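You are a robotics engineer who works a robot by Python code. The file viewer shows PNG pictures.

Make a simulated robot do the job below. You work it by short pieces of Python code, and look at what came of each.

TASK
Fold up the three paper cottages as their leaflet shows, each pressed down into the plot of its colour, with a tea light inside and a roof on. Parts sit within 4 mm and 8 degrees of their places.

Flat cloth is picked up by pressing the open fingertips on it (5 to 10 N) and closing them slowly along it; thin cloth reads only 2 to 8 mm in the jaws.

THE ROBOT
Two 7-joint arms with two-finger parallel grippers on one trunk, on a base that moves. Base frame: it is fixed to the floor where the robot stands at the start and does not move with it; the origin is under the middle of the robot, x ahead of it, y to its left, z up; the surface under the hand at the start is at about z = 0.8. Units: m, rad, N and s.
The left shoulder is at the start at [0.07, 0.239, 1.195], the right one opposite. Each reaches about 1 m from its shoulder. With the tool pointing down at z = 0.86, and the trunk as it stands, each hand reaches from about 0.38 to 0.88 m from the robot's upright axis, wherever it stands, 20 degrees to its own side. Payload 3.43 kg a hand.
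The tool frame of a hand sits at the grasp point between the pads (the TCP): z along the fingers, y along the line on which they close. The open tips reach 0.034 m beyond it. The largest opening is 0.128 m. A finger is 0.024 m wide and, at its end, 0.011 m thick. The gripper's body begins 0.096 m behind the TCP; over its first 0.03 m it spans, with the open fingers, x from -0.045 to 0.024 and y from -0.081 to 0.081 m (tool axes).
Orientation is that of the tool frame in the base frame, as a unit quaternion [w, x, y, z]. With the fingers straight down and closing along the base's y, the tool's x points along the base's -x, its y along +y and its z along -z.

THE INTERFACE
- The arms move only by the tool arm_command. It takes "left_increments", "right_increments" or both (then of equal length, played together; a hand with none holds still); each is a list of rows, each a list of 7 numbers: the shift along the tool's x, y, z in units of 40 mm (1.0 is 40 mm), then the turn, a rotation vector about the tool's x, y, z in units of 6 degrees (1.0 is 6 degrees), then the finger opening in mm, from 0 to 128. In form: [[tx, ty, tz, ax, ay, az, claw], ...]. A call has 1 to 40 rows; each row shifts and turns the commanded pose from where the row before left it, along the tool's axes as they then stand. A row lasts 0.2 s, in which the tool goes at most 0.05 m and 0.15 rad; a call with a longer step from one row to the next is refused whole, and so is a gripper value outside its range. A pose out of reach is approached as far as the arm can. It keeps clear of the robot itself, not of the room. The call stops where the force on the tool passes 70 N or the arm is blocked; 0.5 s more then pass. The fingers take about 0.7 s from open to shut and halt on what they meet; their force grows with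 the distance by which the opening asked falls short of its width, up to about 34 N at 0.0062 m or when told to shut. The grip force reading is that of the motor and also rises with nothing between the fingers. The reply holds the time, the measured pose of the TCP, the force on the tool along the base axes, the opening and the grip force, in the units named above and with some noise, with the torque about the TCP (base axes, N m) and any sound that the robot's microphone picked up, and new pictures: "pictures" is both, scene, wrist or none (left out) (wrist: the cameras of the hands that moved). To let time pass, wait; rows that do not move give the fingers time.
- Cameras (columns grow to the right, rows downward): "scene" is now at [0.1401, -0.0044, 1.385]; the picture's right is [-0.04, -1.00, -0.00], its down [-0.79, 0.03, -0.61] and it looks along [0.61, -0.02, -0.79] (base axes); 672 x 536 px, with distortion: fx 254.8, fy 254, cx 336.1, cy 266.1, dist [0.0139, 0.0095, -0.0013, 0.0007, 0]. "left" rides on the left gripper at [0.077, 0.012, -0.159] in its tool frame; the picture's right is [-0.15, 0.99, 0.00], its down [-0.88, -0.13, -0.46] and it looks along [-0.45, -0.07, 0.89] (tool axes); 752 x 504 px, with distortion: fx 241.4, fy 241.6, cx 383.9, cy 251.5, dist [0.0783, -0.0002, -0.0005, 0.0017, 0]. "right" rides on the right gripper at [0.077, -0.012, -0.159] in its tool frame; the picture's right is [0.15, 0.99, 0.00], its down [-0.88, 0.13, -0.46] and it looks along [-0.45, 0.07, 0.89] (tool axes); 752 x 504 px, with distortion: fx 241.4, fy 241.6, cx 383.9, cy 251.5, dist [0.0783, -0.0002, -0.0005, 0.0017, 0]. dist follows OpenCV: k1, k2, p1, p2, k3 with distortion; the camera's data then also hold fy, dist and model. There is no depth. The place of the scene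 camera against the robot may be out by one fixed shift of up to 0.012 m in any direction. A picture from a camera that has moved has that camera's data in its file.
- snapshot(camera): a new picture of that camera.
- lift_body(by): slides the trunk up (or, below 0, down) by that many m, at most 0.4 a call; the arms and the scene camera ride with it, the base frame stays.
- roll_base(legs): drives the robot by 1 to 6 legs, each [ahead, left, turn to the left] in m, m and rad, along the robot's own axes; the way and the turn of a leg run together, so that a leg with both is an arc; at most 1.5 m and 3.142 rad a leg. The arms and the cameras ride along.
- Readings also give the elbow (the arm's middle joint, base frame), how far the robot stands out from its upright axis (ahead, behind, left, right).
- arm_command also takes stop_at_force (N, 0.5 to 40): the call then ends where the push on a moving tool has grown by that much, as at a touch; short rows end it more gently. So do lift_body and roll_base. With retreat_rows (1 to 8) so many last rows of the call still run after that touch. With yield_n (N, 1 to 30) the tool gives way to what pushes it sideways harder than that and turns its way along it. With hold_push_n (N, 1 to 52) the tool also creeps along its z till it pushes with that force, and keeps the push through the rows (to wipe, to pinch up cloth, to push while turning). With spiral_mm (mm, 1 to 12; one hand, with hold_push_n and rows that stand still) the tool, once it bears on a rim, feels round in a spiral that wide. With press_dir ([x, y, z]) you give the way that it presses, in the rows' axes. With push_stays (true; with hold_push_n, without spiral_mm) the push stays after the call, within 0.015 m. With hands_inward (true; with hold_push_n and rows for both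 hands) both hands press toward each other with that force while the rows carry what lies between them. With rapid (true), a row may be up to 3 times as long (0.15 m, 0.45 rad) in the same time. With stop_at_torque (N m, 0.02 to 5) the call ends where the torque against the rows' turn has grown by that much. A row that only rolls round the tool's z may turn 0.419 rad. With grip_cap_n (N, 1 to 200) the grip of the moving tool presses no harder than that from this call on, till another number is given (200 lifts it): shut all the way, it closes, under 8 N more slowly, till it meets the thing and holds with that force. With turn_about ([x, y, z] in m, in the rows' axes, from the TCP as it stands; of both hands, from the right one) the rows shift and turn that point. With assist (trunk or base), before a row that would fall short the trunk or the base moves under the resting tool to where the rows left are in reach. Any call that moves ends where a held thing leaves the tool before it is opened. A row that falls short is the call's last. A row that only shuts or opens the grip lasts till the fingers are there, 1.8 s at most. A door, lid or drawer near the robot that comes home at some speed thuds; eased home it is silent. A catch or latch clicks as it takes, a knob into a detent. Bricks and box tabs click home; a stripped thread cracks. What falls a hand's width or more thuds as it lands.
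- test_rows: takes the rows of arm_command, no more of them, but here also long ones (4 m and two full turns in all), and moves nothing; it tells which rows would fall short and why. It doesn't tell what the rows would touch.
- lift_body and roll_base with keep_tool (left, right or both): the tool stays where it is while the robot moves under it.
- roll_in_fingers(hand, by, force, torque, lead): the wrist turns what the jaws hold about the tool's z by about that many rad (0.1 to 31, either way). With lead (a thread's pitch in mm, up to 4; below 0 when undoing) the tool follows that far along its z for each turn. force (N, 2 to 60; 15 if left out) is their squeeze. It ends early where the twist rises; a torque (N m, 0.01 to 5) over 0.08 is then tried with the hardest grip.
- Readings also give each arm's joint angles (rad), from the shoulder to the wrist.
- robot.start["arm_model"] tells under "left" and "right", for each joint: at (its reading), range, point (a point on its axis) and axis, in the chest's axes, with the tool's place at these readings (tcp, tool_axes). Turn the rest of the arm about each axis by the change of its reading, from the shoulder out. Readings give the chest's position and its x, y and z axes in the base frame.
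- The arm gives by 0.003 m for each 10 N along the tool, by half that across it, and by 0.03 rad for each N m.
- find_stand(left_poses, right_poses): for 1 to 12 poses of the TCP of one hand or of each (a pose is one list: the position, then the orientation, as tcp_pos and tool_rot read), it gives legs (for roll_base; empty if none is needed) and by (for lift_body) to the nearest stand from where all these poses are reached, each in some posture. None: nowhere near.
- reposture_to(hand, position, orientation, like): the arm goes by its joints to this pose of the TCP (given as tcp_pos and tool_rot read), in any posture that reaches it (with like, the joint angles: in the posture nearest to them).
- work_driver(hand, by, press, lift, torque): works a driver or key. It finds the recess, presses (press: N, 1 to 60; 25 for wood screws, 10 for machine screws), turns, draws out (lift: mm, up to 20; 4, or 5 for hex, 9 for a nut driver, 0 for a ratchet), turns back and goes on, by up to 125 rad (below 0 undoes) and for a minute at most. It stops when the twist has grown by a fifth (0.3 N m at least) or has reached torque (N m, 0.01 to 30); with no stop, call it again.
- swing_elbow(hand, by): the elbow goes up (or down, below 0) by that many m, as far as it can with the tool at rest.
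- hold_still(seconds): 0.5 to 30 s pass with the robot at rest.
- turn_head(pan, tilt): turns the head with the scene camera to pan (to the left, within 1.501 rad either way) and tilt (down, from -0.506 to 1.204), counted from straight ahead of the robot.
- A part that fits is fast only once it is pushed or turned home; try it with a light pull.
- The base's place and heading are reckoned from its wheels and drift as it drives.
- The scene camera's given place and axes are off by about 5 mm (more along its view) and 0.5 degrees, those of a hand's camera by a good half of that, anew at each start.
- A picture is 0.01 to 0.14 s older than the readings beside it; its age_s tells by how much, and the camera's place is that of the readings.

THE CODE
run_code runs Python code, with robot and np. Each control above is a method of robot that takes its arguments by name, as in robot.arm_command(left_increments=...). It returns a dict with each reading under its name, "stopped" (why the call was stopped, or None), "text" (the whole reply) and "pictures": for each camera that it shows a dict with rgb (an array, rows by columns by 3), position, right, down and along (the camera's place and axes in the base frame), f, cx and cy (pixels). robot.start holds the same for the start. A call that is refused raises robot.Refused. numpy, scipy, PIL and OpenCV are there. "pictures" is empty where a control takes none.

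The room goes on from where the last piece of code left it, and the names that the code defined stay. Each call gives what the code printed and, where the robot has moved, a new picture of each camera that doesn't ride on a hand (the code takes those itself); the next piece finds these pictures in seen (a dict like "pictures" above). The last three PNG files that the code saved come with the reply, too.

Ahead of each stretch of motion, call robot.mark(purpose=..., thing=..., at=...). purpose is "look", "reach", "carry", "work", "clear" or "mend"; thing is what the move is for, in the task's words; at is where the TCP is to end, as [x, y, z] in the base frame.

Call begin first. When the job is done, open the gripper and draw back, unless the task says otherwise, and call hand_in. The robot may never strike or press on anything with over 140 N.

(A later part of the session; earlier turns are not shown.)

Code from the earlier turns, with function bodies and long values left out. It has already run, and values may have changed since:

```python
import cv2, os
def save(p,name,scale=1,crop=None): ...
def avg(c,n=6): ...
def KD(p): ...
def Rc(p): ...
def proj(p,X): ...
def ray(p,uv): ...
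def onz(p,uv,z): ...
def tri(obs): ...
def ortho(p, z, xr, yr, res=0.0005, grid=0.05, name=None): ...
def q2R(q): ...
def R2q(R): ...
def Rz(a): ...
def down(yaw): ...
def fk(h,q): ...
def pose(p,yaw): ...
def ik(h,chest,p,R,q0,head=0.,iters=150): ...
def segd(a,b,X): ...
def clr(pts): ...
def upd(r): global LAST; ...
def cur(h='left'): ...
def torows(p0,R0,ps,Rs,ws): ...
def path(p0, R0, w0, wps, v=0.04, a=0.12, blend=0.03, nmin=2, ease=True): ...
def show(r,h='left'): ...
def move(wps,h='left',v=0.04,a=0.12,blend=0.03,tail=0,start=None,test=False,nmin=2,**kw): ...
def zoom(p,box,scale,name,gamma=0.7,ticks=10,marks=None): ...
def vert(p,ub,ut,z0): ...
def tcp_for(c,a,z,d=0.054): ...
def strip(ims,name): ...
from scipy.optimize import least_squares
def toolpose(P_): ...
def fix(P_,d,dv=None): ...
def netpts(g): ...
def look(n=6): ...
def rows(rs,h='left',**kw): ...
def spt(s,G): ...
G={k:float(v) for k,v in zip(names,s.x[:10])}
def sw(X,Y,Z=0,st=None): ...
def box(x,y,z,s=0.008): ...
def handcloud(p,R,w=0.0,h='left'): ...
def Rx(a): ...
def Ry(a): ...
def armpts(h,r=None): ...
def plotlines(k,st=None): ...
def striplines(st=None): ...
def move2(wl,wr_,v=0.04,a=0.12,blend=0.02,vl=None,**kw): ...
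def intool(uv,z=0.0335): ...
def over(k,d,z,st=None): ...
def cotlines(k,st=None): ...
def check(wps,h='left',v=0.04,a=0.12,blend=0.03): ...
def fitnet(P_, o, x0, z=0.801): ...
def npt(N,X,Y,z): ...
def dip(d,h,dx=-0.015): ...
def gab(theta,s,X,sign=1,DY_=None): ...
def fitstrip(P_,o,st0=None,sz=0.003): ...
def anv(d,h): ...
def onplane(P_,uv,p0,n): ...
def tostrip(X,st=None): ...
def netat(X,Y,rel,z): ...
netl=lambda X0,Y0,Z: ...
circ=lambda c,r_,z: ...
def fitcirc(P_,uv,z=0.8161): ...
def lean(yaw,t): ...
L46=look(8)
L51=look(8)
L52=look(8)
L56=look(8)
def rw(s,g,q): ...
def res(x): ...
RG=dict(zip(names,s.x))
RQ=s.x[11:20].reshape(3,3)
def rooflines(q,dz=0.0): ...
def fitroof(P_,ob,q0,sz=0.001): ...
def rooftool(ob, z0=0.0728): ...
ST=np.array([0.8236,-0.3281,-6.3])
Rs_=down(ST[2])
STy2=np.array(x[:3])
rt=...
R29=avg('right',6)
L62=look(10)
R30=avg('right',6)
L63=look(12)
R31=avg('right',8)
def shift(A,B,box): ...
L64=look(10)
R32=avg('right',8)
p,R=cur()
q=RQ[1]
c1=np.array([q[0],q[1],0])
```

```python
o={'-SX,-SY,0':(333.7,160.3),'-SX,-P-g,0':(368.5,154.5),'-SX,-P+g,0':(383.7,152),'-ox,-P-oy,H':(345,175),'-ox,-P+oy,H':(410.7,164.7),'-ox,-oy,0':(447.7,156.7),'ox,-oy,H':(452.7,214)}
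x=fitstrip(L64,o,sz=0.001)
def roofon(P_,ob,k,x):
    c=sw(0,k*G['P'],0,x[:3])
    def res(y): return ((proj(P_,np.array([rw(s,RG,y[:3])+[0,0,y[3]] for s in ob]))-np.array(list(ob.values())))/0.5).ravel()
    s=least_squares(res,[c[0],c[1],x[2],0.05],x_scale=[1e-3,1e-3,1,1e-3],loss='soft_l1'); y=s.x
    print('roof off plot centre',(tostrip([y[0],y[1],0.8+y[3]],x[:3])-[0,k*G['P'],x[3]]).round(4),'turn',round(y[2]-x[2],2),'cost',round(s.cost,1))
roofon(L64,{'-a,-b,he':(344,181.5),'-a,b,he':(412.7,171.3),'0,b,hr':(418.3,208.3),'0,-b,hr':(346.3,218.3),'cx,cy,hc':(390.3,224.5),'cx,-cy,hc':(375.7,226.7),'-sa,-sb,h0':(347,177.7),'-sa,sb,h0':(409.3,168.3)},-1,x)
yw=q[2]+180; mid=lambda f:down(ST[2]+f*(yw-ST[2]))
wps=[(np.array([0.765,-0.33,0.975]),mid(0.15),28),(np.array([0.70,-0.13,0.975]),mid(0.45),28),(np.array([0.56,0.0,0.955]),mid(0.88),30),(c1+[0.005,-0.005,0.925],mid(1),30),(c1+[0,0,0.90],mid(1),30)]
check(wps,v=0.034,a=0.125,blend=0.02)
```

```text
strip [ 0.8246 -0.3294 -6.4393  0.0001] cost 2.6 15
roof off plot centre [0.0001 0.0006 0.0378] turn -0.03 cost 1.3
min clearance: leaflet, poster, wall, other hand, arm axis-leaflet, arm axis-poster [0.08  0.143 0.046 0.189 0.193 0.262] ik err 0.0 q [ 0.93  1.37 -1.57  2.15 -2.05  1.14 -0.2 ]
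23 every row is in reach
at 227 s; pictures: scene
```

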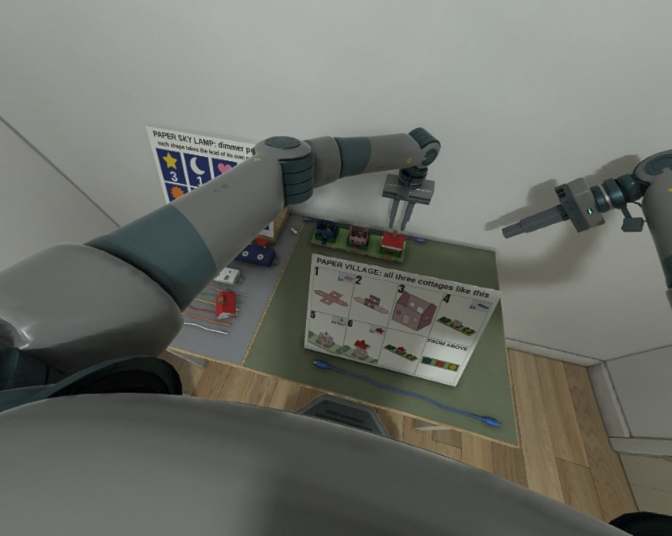

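```python
robot.mark(purpose='reach',thing='roof',at=list(map(float,c1+[0,0,0.873])))
r=move(wps,v=0.034,a=0.125,blend=0.02,tail=1)
L65=look(8); print(cur()[0]); q=RQ[1]+[0,0,180]
zoom(L65,(310,140,460,270),7,'b.png',marks=rooflines(q))
zoom(L65,(310,140,460,270),7,'a.png')
```

```text
t 233.1 stopped None p [0.5035 0.0563 0.9005] yaw 112.01 zax [-0.003 -0.008 -1.   ] F [0.5, -0.6, -0.2] T [-0.02, -0.02, 0.0] w 0.0297 gf 0.1
   > left joints allow a turn about the tool's z of: [2.793, -3.142]
[0.506  0.0553 0.9   ]
at 233 s; pictures: scene, b.png, a.png
```

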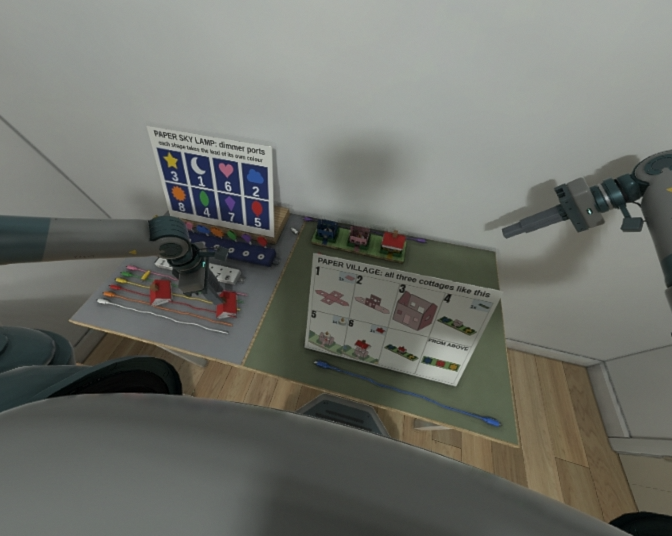

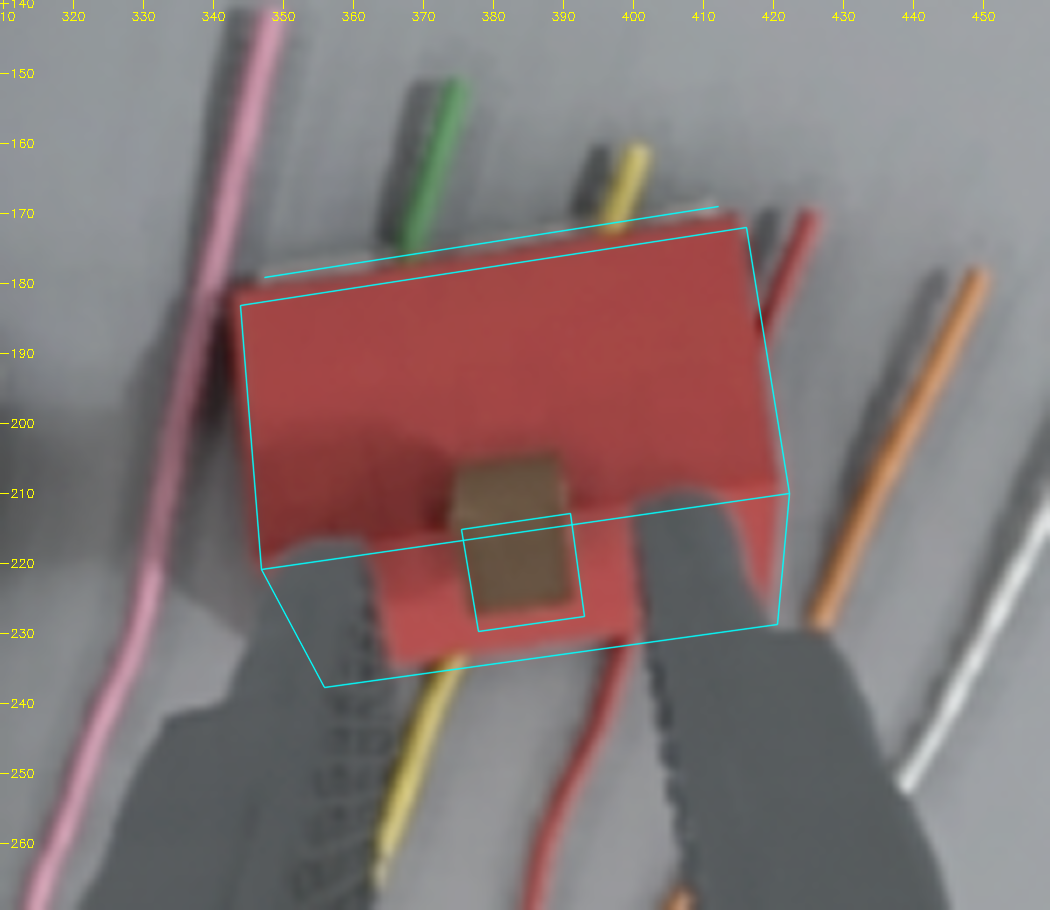

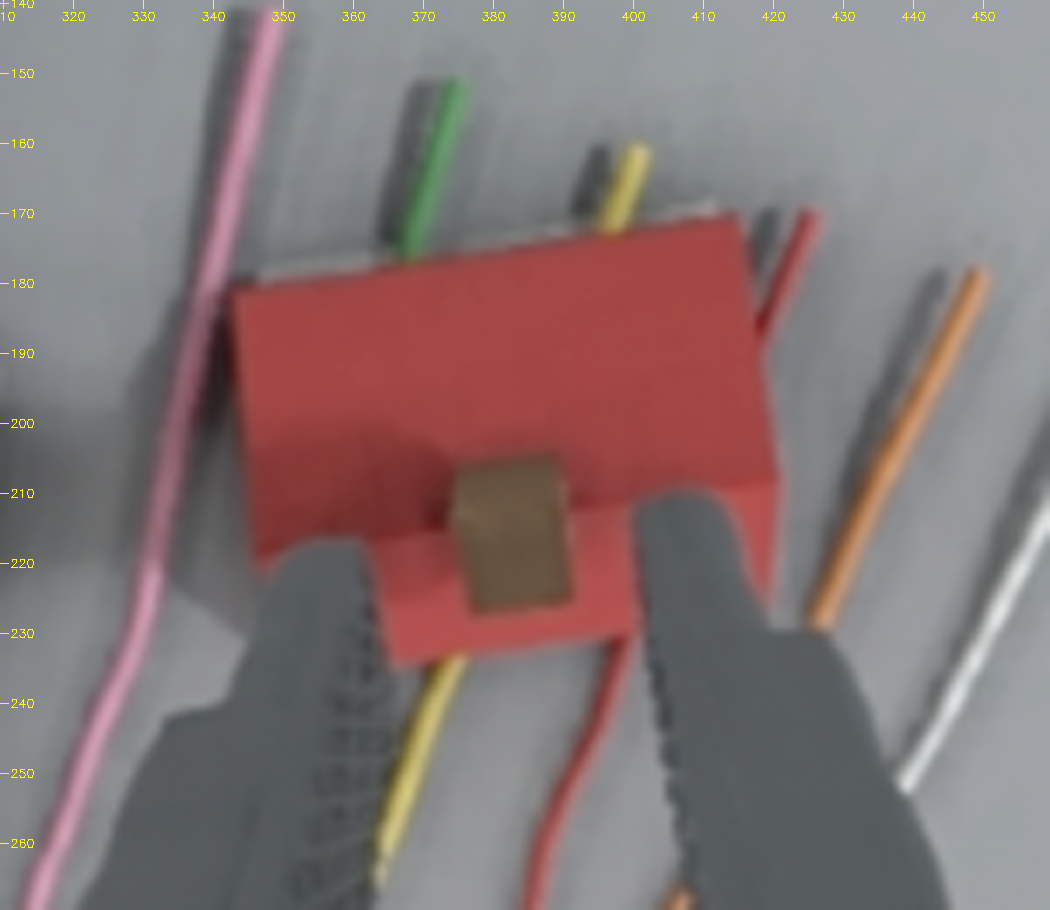

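```python
q=fitroof(L65,{'-a,-b,he':(342.7,181.3),'-a,b,he':(415,170.3),'0,b,hr':(421,208.3),'0,-b,hr':(345.7,219.3),'cx,cy,hc':(391.5,225.5),'cx,-cy,hc':(376.5,227.7),'-sa,-sb,h0':(346.3,177.7),'-sa,sb,h0':(411,167.7)},q)
Rr=down(q[2]); c1=np.array([q[0],q[1],0])
r=move([(c1+[0,0,0.873],Rr,24)],v=0.008,tail=1)
r=rows([[0,0,0,0,0,0,0]],grip_cap_n=20)
L66=look(8); p,R=cur(); print(p)
zoom(L66,(310,150,460,280),7,'a.png')
yw=q[2]; mid=lambda f:down(ST[2]+f*(yw-ST[2]))
wps=[(p+[0,0,0.05],Rr,0),(np.array([0.555,0.0,0.975]),mid(0.78),0),(np.array([0.69,-0.13,0.99]),mid(0.33),0),(over(0,0.035,0.985),mid(0.02),0),(over(0,0,0.975),Rs_,0),(over(0,0,0.9665),Rs_,0)]
check(wps,v=0.033,a=0.115,blend=0.015)
```

```text
roof [  0.5059   0.0531 112.0559  -0.0007] 1.0
t 234.8 stopped None p [0.5042 0.054  0.8714] yaw 112.02 zax [ 0.001  0.002 -1.   ] F [0.7, 0.5, -0.2] T [-0.02, -0.01, 0.01] w 0.0244 gf 0.0
   > left joints allow a turn about the tool's z of: [2.793, -3.142]
t 236.0 stopped None p [0.5042 0.0535 0.8714] yaw 112.02 zax [ 0.001  0.002 -1.   ] F [-0.6, -0.6, 0.3] T [0.0, -0.04, 0.0] w 0.0132 gf 19.5
   > left joints allow a turn about the tool's z of: [2.793, -3.142]
[0.5067 0.053  0.8716]
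min clearance: leaflet, poster, wall, other hand, arm axis-leaflet, arm axis-poster [0.092 0.163 0.04  0.302 0.215 0.275] ik err 0.0 q [ 1.32  0.23 -1.55  1.04 -1.76  1.42 -2.34]
24 every row is in reach
at 236 s; pictures: scene, a.png
```

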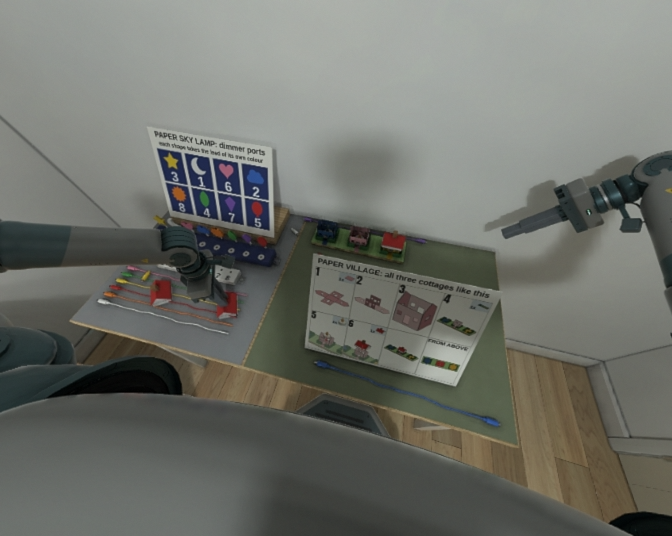

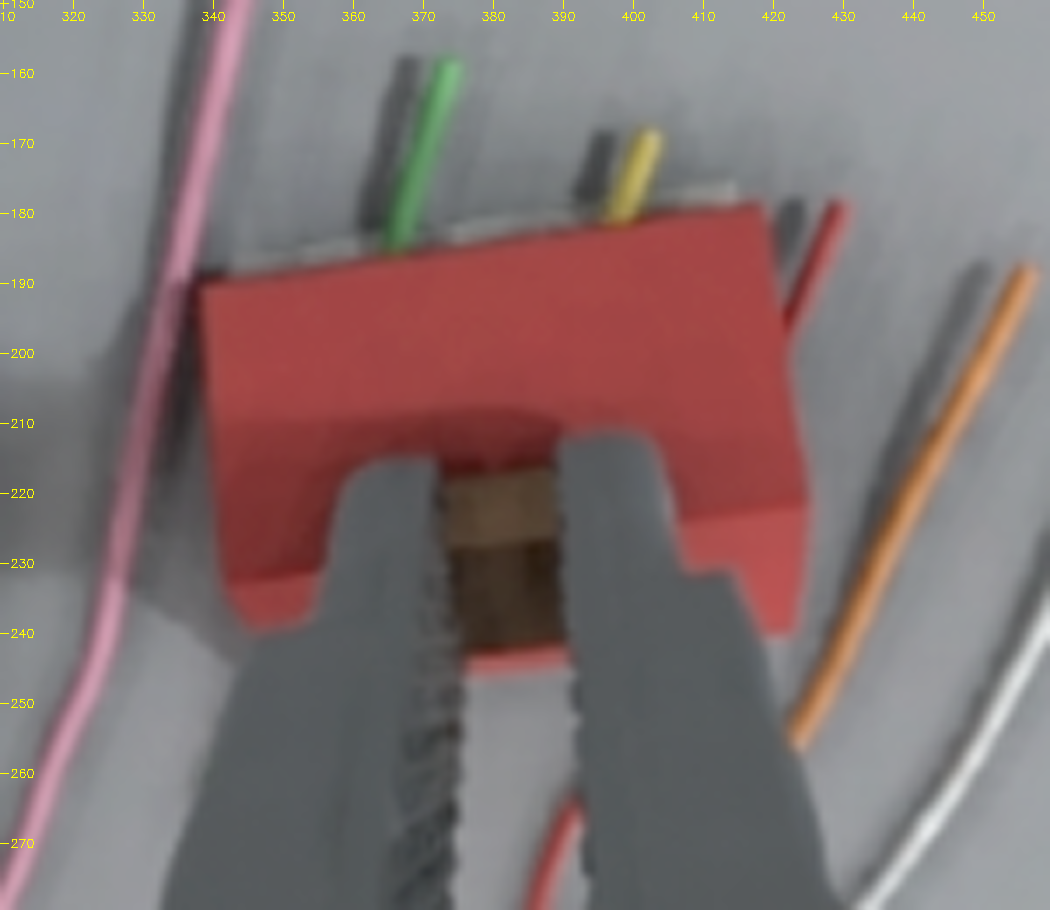

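```python
robot.mark(purpose='carry',thing='roof',at=list(map(float,over(0,0,0.922))))
r=move(wps,v=0.033,a=0.115,blend=0.015,tail=2)
L67=look(12); R33=avg('right',6); p,R=cur(); print(p,tostrip(p))
zoom(L67,(230,115,540,200),5,'a.png')
zoom(L67,(310,130,460,280),7,'b.png')
zoom(R33,(395,165,515,245),10,'c.png')
```

```text
t 241.9 stopped None p [ 0.8209 -0.3278  0.9668] yaw -5.96 zax [ 0.008  0.002 -1.   ] F [0.5, -0.7, -0.1] T [-0.02, -0.02, -0.02] w 0.0132 gf 19.6
   > left joints allow a turn about the tool's z of: [0.698, -5.411]
[ 0.8209 -0.3278  0.9678] [-0.0027  0.      0.1556]
at 242 s; pictures: scene, a.png, b.png, c.png
```

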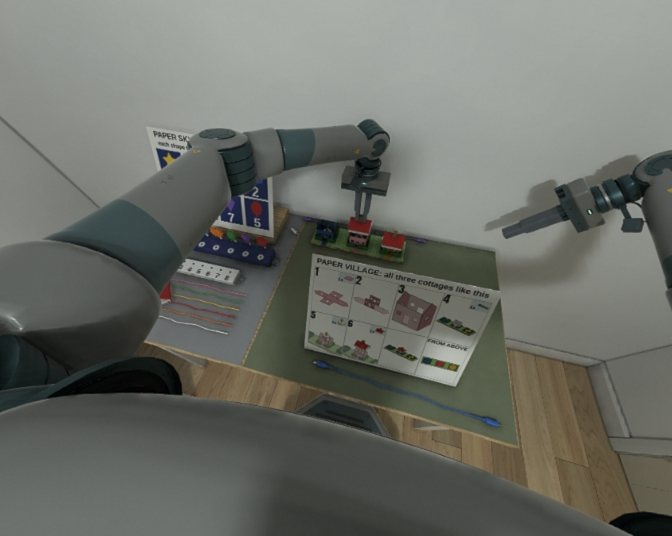

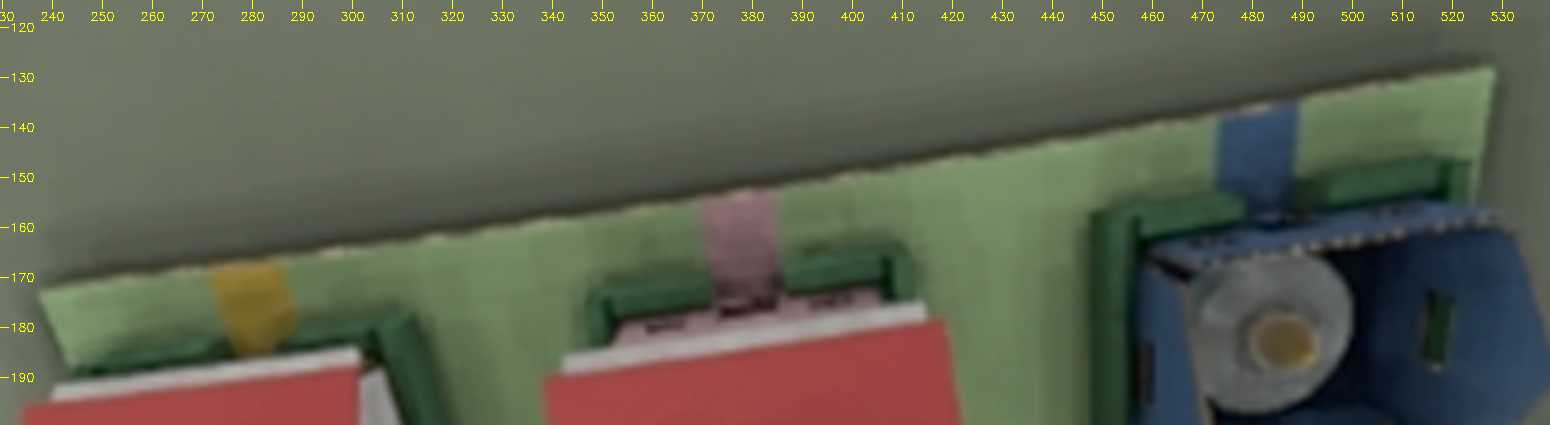

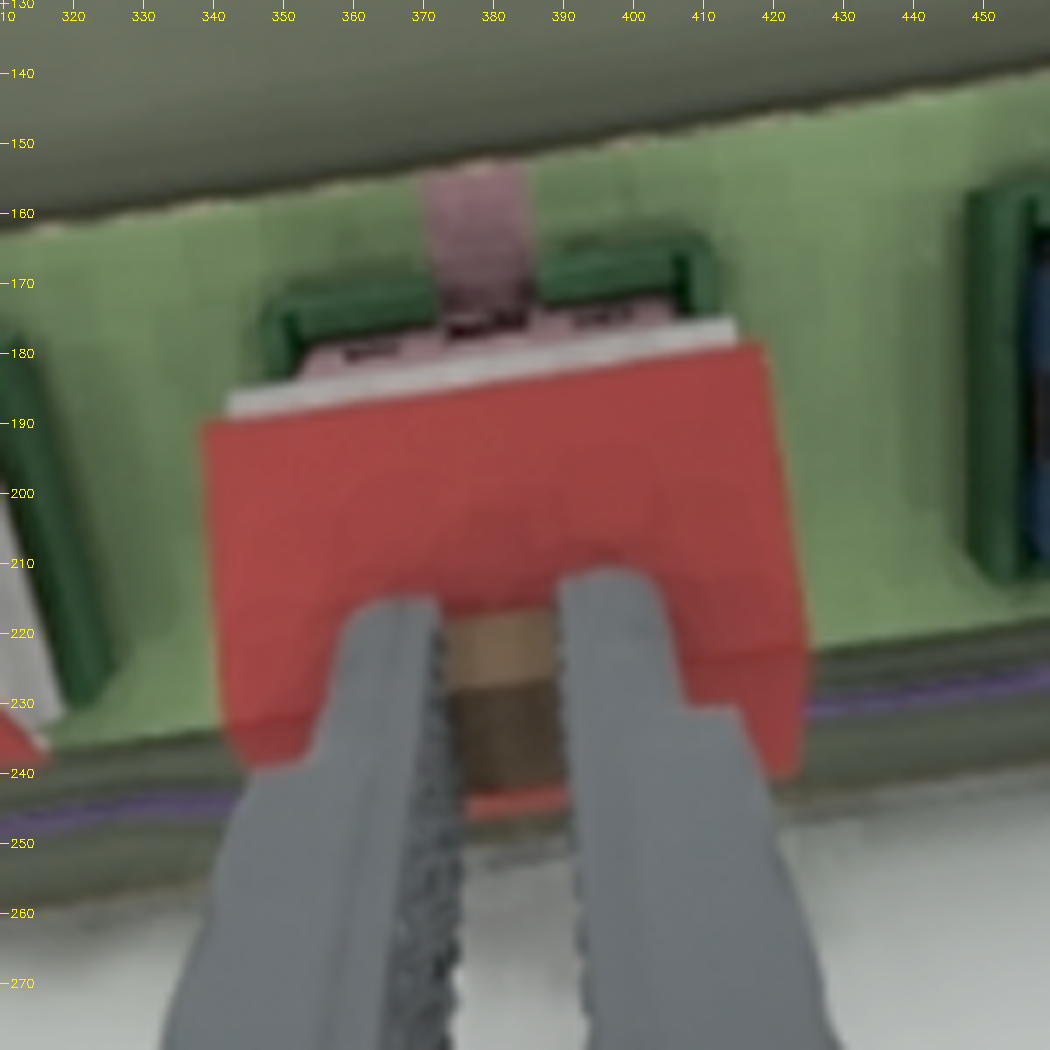

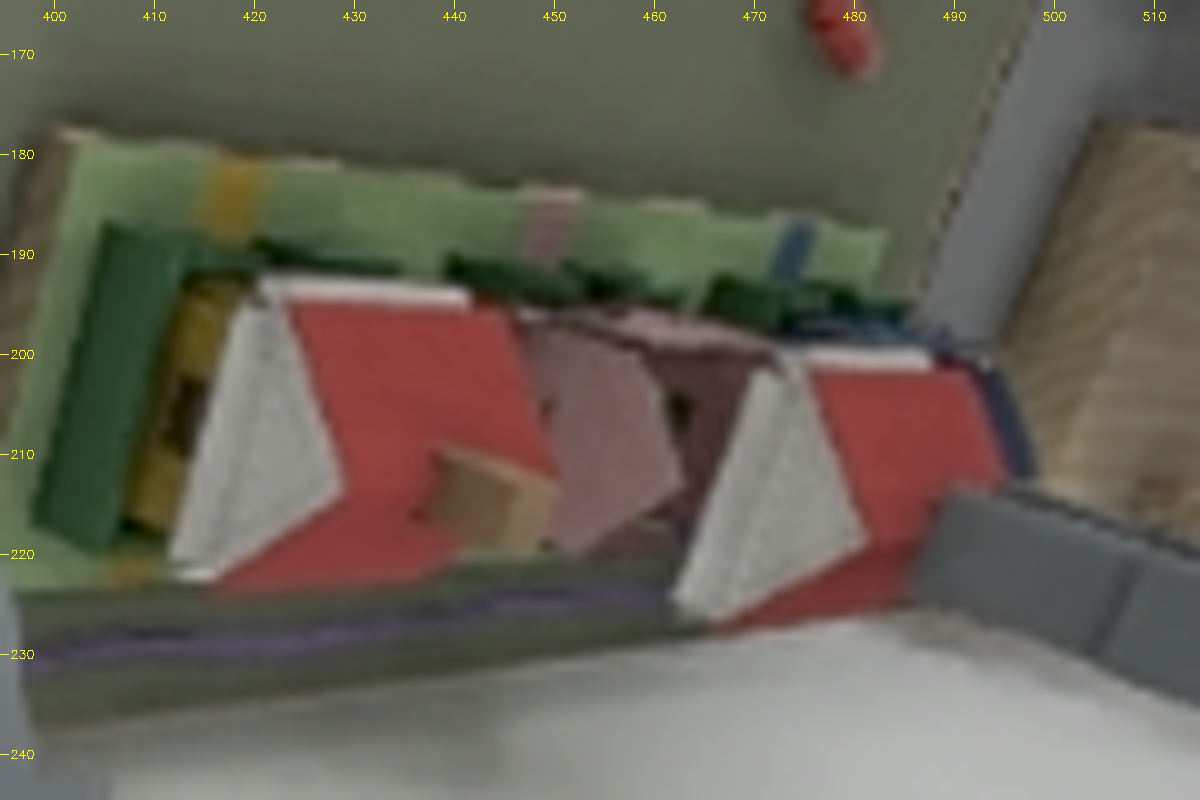

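```python
o={'-SX,-SY,0':(237.5,172.7),'-SX,SY,0':(528.5,128.3),'-SX,-g,0':(369.7,154.5),'-SX,g,0':(384.7,152.3),'-ox,-oy,H':(346.5,174.3),'-ox,oy,H':(411.3,164.7),'-SX,P-g,0':(472.7,138),'-SX,P+g,0':(489.5,135),'-ox,P-oy,0':(447.3,157.5),'ox,P-oy,H':(452,213.3),'-SX,-P-g,0':(271.3,168.3),'-SX,-P+g,0':(285.7,166.3)}
x=fitstrip(L67,o,sz=0.001); STp=np.array(x[:3])
rt=rooftool({'-a,-b,he':(338.2,190),'-a,b,he':(418.5,178.3),'0,b,hr':(425.3,221.7),'0,-b,hr':(341.3,233.3),'-sa,-sb,h0':(341.8,186),'-sa,sb,h0':(414,174.7),'cx,cy,hc':(391.5,242),'cx,-cy,hc':(375.5,244)},0.0718)
p,R=cur(); off=tostrip(p+R@rt[:3],STp)-[0,0,x[3]]; print('roof base',off, R[:,2],np.degrees(np.arctan2(-R[0,1],R[1,1])))
# pink walls as seen in L51
x51=fitstrip(L51,{'-SX,-g,0':(367,153.5),'-SX,g,0':(383.3,151),'-ox,-oy,H':(341.7,175.3),'-ox,oy,H':(413.3,164.3)},sz=0.001)
print(tostrip(onz(L51,[(346.7,187.5),(407.5,178.3),(383,233)],G['zs']+x51[3]+0.0532),x51[:3]),tostrip(onz(L51,[(347.7,221.5),(418.3,211.5)],G['zs']+x51[3]+0.0745),x51[:3]))
x56=fitstrip(L56,{'-SX,SY,0':(421,148.7),'SX,SY,0':(426.3,229.7),'-SX,P-g,0':(367.3,158.3),'-SX,P+g,0':(383.2,155.7),'-ox,P-oy,H':(342,179.3),'-ox,P+oy,H':(412.5,168.7)},sz=0.001)
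print(tostrip(onz(L56,[(347,191.5),(408.5,182.3),(383,236.3)],G['zs']+x56[3]+0.0532),x56[:3])-[0,G['P'],0],tostrip(onz(L56,[(347.3,225.5),(417.3,215.5)],G['zs']+x56[3]+0.0745),x56[:3])-[0,G['P'],0])
```

```text
strip [ 0.8238 -0.328  -6.4141 -0.0002] cost 3.5 25
roof in tool [-0.0005  0.      0.0721 -0.0431  0.2348 -0.1015] 2.3
roof base [-0.0019  0.0002  0.0836] [ 0.0096  0.0026 -1.    ] -5.9209454610045755
strip [ 0.8239 -0.3288 -6.5424 -0.0003] cost 0.5 9
[[-0.0253 -0.029   0.0529]
 [-0.0253  0.0282  0.0529]
 [ 0.0252 -0.002   0.0529]] [[ 0.0004 -0.0308  0.0742]
 [ 0.0003  0.0335  0.0742]]
strip [ 0.8239 -0.3279 -6.4605  0.0002] cost 1.9 13
[[-0.0259 -0.0293  0.0534]
 [-0.0257  0.0294  0.0534]
 [ 0.025  -0.0023  0.0534]] [[ 0.     -0.0321  0.0747]
 [ 0.0001  0.0328  0.0747]]
at 242 s; pictures: none, as the robot has not moved
```

```python
rs=[[-0.0007/0.04,0.0003/0.04,0.0015/0.04,0,0,0,0]]*2+[[0,0,0.002/0.04,0,0,0,0]]*3+[[0,0,0.003/0.04,0,0,0,0]]*10+[[0,0,0.0015/0.04,0,0,0,0]]*6+[[0,0,0,0,0,0,0]]*3
r=rows(rs,stop_at_force=4)
L68=look(10); R34=avg('right',6); p,R=cur(); print(p,tostrip(p+R@rt[:3],STp))
zoom(L68,(280,130,500,280),6,'b.png')
zoom(R34,(395,165,515,245),10,'c.png')
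```

```text
t 244.8 stopped stopped in row 12 (left hand): the force on the tool changed by as much as was asked; the commanded pose now lies on the row's line, as far along as the tool got p [ 0.8237 -0.3279  0.9468] yaw -5.96 zax [ 0.008  0.002 -1.   ] F [0.4, 0.2, -0.6] T [-0.04, 0.02, -0.03] w 0.0132 gf 19.4
   > left joints allow a turn about the tool's z of: [0.698, -5.76]
   > stopped in row 12 (left hand): the force on the tool changed by as much as was asked; the commanded pose now lies on the row's line, as far along as the tool got
[ 0.8224 -0.3276  0.946 ] [-0.0003  0.0006  0.0616]
at 245 s; pictures: scene, b.png, c.png
```

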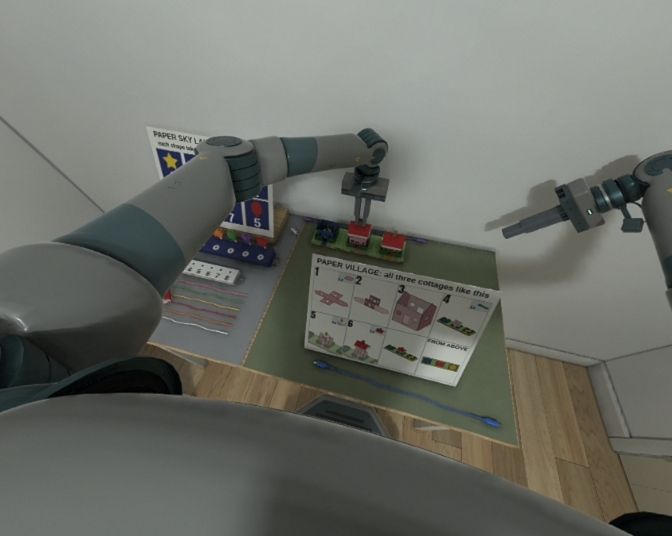

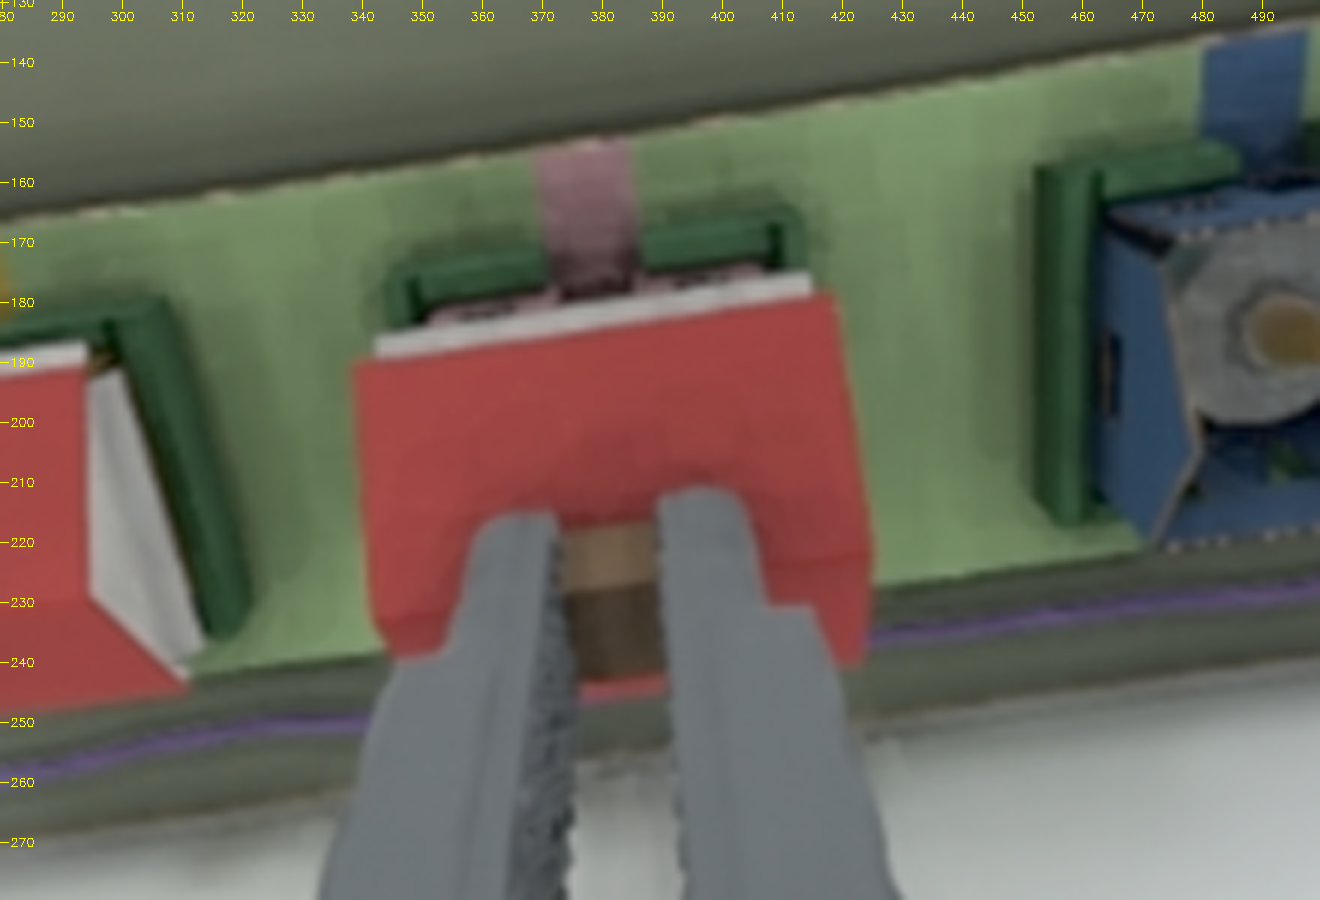

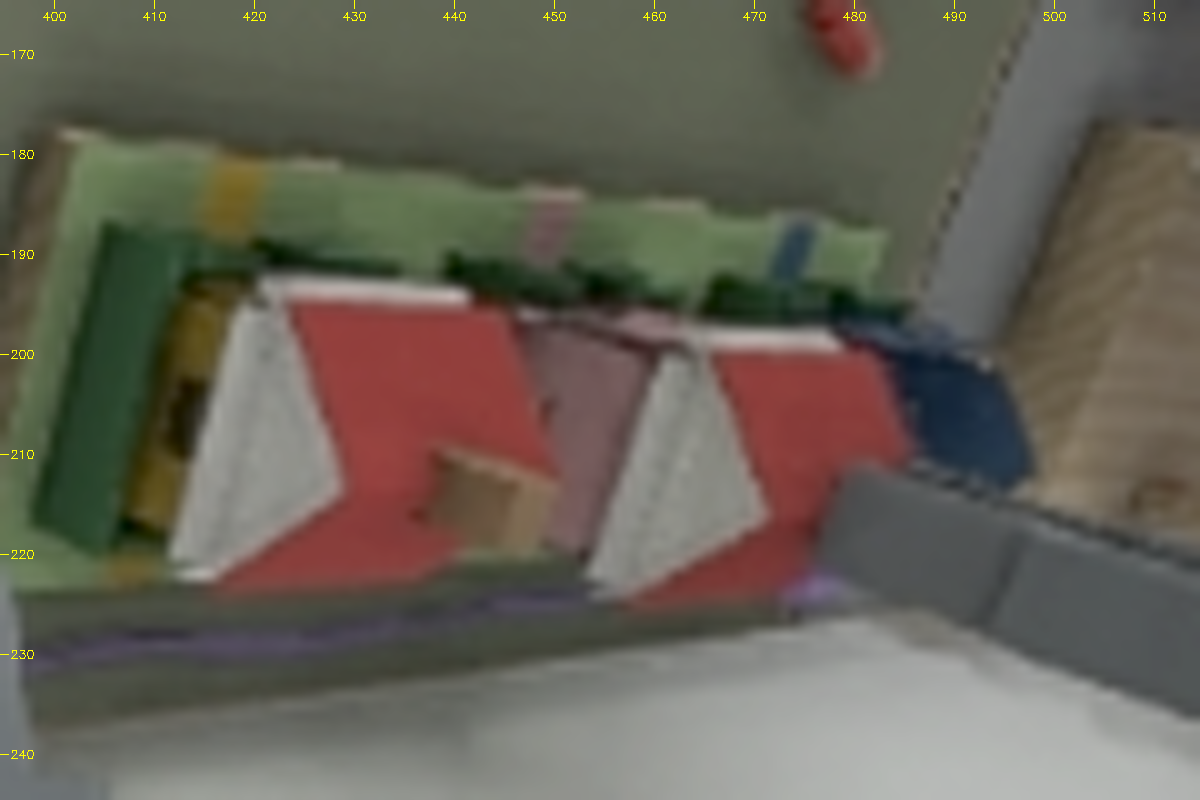

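```python
S21=avg('scene',20)
p,R=cur()
zoom(S21,(335,210,385,260),20,'a.png',gamma=0.6)
zoom(L68,(400,160,450,250),12,'b.png',gamma=0.6)
q=RQ[0]
for Y in (0.033,0.0345):
    X=onplane(L52,[(206,203),(221.5,246),(196.5,238)],rw('0,%f,0'%Y,RG,q),Rz(q[2])[:,1]); print(((X-[q[0],q[1],0.8])@Rz(q[2])).round(4))
q=RQ[1]
for Y in (-0.033,-0.0345):
    X=onplane(L46,[(535.5,248.5),(488,272.5),(510,261.3)],rw('0,%f,0'%Y,RG,q),Rz(q[2])[:,1]); print(((X-[q[0],q[1],0.8])@Rz(q[2])).round(4))
print(r['text'])
```

```text
[[-0.0226  0.033   0.0043]
 [ 0.0233  0.033   0.0047]
 [ 0.0024  0.033   0.0307]]
[[-0.0232  0.0345  0.0063]
 [ 0.0223  0.0345  0.0067]
 [ 0.0016  0.0345  0.0325]]
[[-0.0254 -0.033   0.0065]
 [ 0.026  -0.033   0.0046]
 [ 0.0011 -0.033   0.0055]]
[[-0.0249 -0.0345  0.0084]
 [ 0.026  -0.0345  0.0065]
 [ 0.0014 -0.0345  0.0074]]
t: 244.8
left_tcp_pos: [0.8237, -0.3279, 0.9468]
left_tool_rot: [0.004, 0.052, 0.999, 0.001]
left_ft_force: [0.4, 0.2, -0.6]
left_torque: [-0.04, 0.02, -0.03]
left_width: 0.0132
left_finger_force: 19.4
left_joint angles: [1.3, 0.248, -1.564, 1.079, -1.789, 1.388, -2.306]
left_elbow: [0.5962, -0.0793, 1.251]
right_tcp_pos: [0.7488, -0.7392, 1.0374]
right_tool_rot: [0.004, 0.01, 0.937, 0.35]
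right_ft_force: [-0.5, 0.1, -0.2]
right_torque: [-0.02, -0.03, -0.03]
right_width: 0.0
right_finger_force: 26.5
right_joint angles: [0.915, 0.668, -0.562, 1.101, -1.564, 1.705, -2.993]
right_elbow: [0.4036, -0.8676, 1.1746]
left joints allow a turn about the tool's z of: [0.698, -5.76]
trunk travel left (down, up): [-0.844, 0.096]
robot x, y, heading: [0.0918, -0.3469, -0.09]
stands out: [0.782, 0.299, 0.386, 0.577]
chest position: [0.0954, -0.3499, 1.3622]
chest axes: [[0.9959, -0.0902, -0.0049], [0.0902, 0.9959, 0.0012], [0.0048, -0.0016, 1.0]]
head pan, tilt: [0.25, 0.981]
stopped in row 12 (left hand): the force on the tool changed by as much as was asked; the commanded pose now lies on the row's line, as far along as the tool got
at 245 s; pictures: a.png, b.png
```

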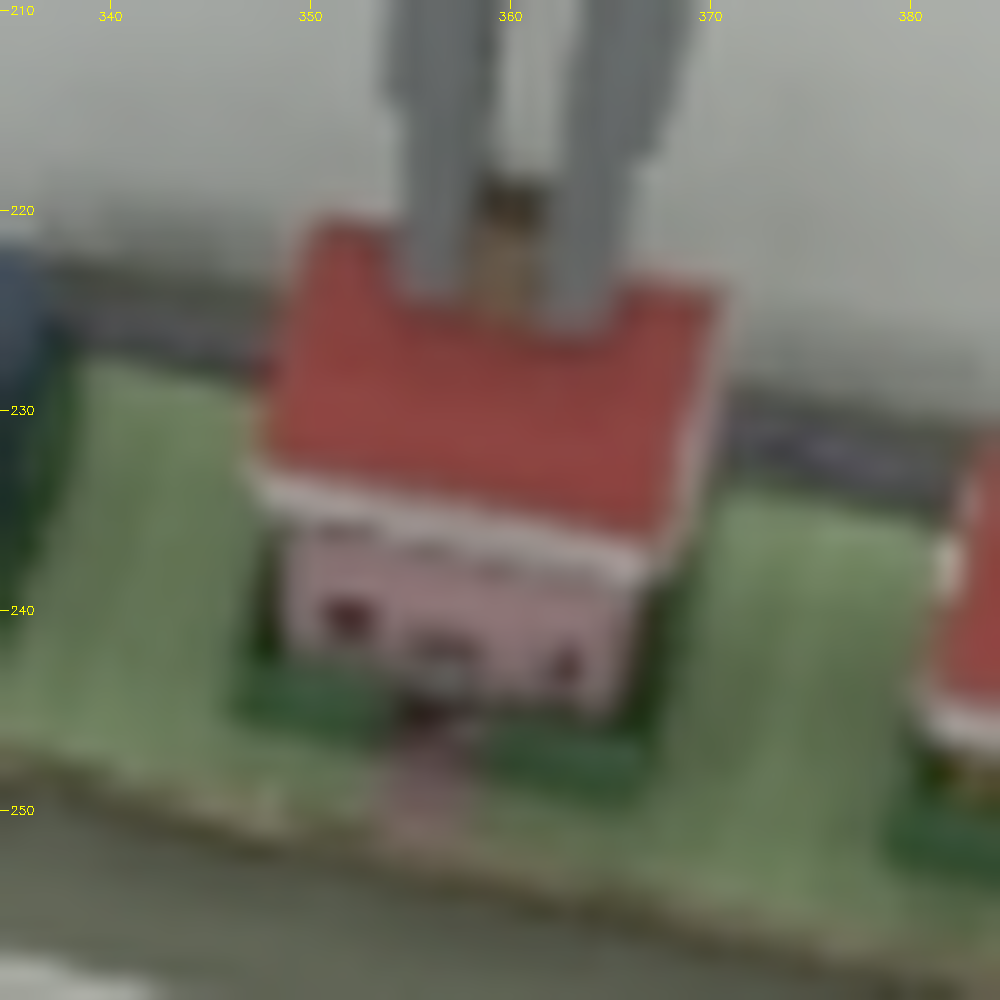

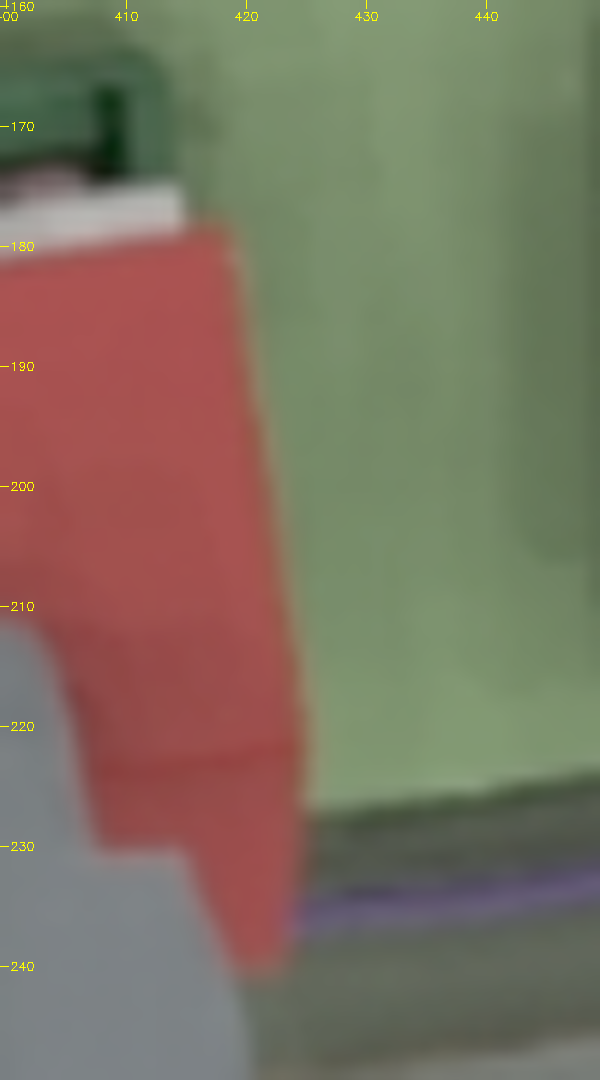

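```python
rs=[[0,0.0009/0.04,0,0,0,0,0]]+[[0,0,0.0012/0.04,0,0,0,0]]*3+[[0,0,0.002/0.04,0,0,0,0]]*8+[[0,0,0.0015/0.04,0,0,0,0]]*4+[[0,0,0,0,0,0,0]]*3
r=rows(rs,stop_at_force=5)
L69=look(10); R35=avg('right',6); p,R=cur(); print(p,tostrip(p+R@rt[:3],STp))
zoom(L69,(280,130,500,280),6,'b.png')
zoom(R35,(395,165,515,245),10,'c.png')
```

```text
t 249.1 stopped stopped in row 18 (left hand): the force on the tool changed by as much as was asked; the commanded pose now lies on the row's line, as far along as the tool got p [ 0.8226 -0.3272  0.9225] yaw -6.07 zax [ 0.002 -0.    -1.   ] F [0.4, 0.5, 1.7] T [0.0, 0.01, 0.01] w 0.0131 gf 19.5
   > left joints allow a turn about the tool's z of: [0.524, -5.76]
   > stopped in row 18 (left hand): the force on the tool changed by as much as was asked; the commanded pose now lies on the row's line, as far along as the tool got
[ 0.8244 -0.3279  0.9224] [0.0011 0.0004 0.038 ]
at 249 s; pictures: scene, b.png, c.png
```

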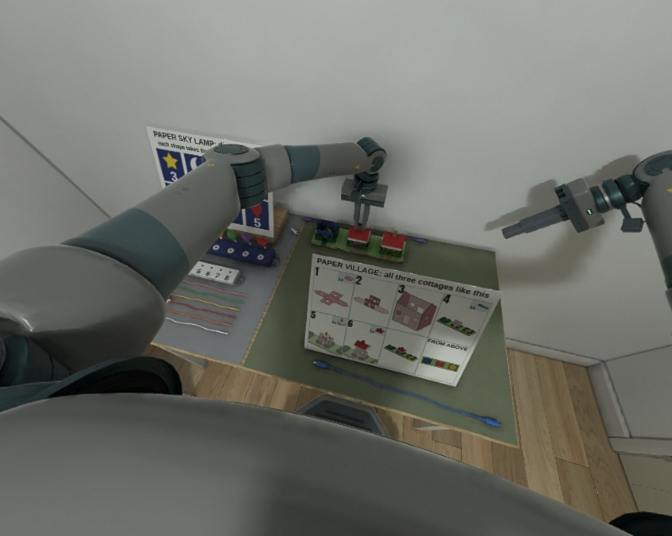

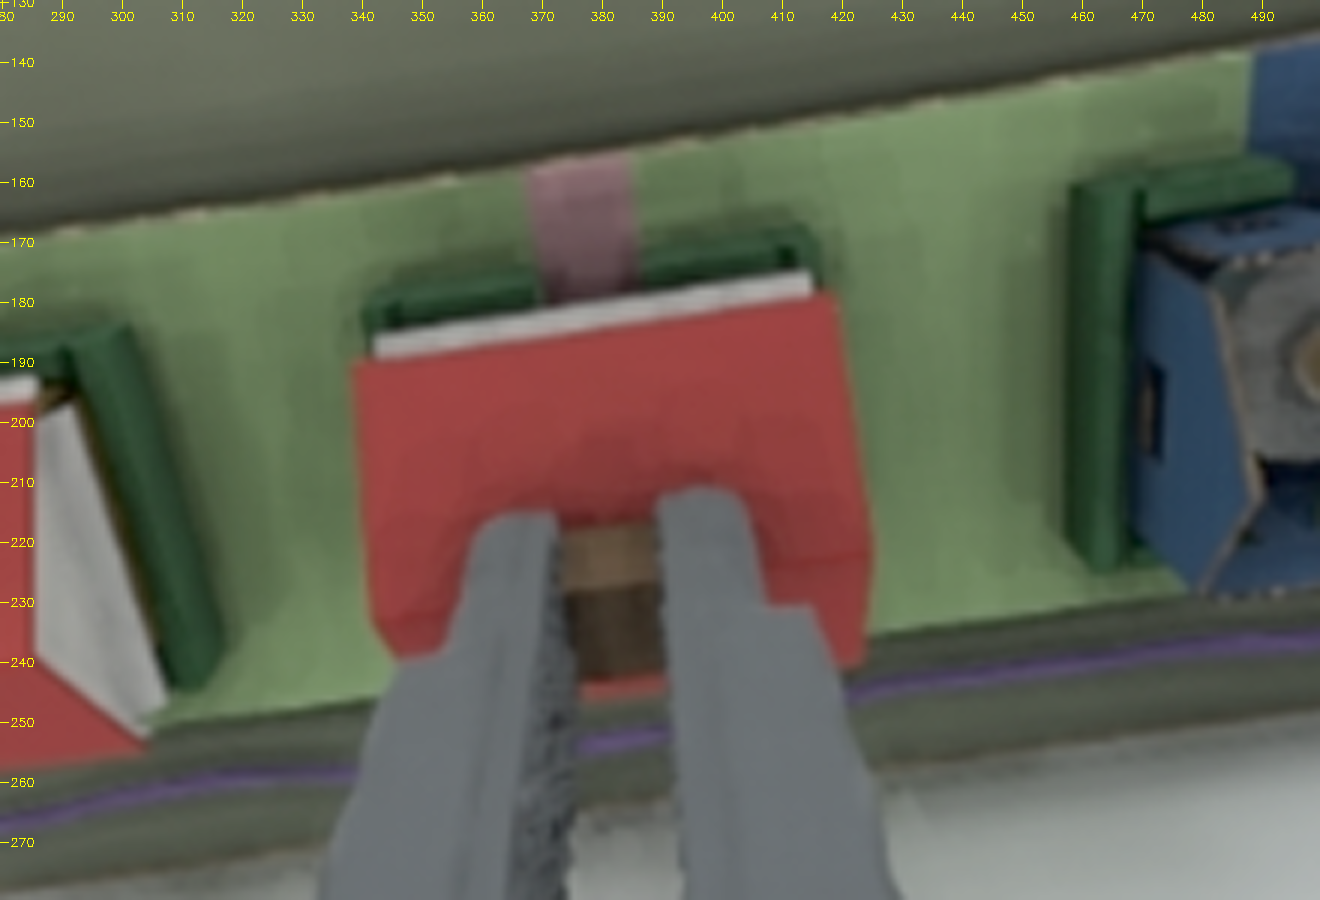

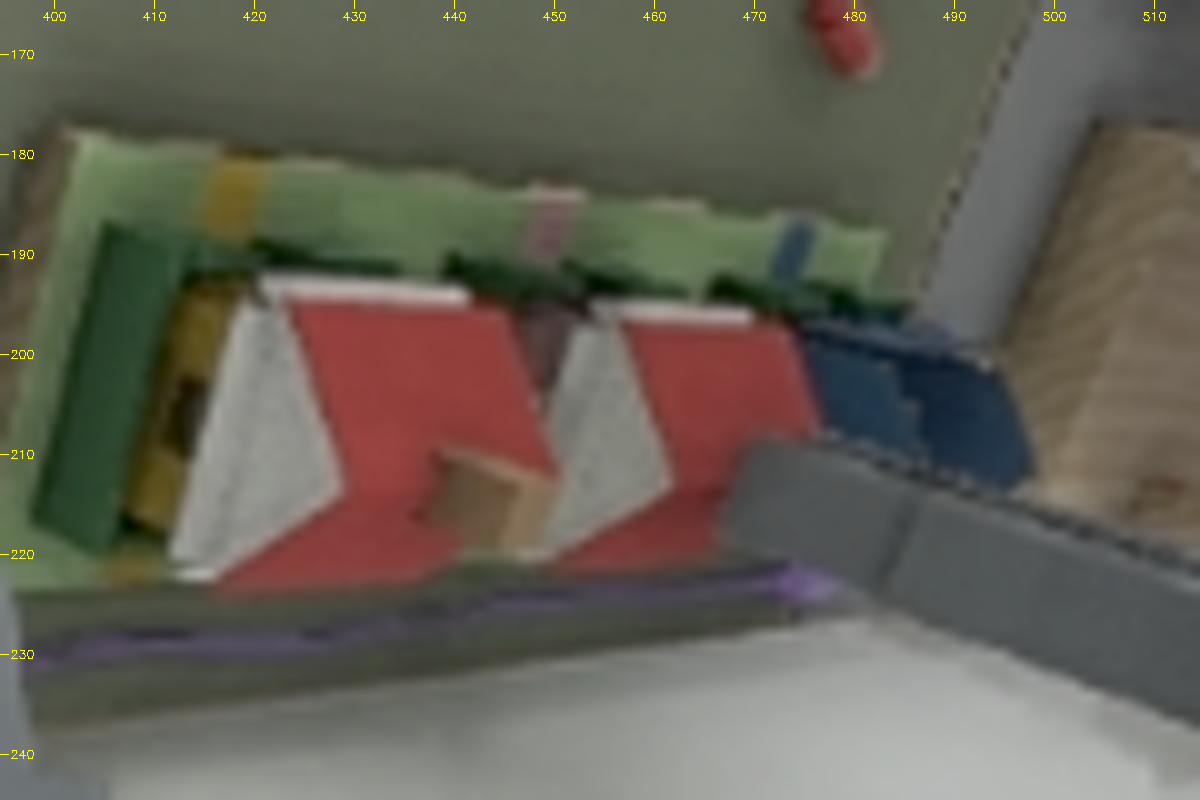

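```python
robot.mark(purpose='work',thing='roof',at=list(map(float,over(0,0,0.9215))))
r=rows([[0,0,0.0014/0.04,0,0,0,0]]*3+[[0,0,0,0,0,0,0]]*3,stop_at_force=14)
R36=avg('right',8); print(shift(R35,R36,(450,196,466,220)))
F=r['left_ft_force'][2]; p,R=cur()
if F>5 and p[2]<0.9235:
    robot.mark(purpose='clear',thing='roof',at=list(map(float,p+[0,0,0.04])))
    r=rows([[0,0,-0.0042/0.04,0,0,0,0],[0,0,0,0,0,0,26]],grip_cap_n=200)
    r=rows([[0,0,-d/0.04,0,0,0,26] for d in (0.005,0.012,0.015,0.008)])
L70=look(10); R37=avg('right',8); p,R=cur(); print(p)
zoom(L70,(310,130,460,260),7,'b.png')
zoom(R37,(395,165,515,245),10,'c.png')
```

```text
t 250.4 stopped None p [ 0.8227 -0.3268  0.9223] yaw -6.07 zax [ 0.002 -0.002 -1.   ] F [-1.5, 0.3, 6.5] T [-0.06, 0.04, 0.01] w 0.0131 gf 19.6
   > left joints allow a turn about the tool's z of: [0.524, -5.76]
[-0.0946  0.2005]
t 251.3 stopped None p [ 0.823  -0.3253  0.923 ] yaw -6.07 zax [ 0.  0. -1.] F [-0.3, 0.0, -0.6] T [0.0, -0.04, 0.01] w 0.0259 gf 0.1
   > left joints allow a turn about the tool's z of: [0.524, -5.76]
t 252.6 stopped None p [ 0.8228 -0.3263  0.9628] yaw -6.07 zax [ 0.002 -0.002 -1.   ] F [0.3, 1.3, -0.1] T [0.0, -0.01, 0.0] w 0.0259 gf 0.0
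   > left joints allow a turn about the tool's z of: [0.698, -5.411]
[ 0.8229 -0.326   0.963 ]
at 253 s; pictures: scene, b.png, c.png
```

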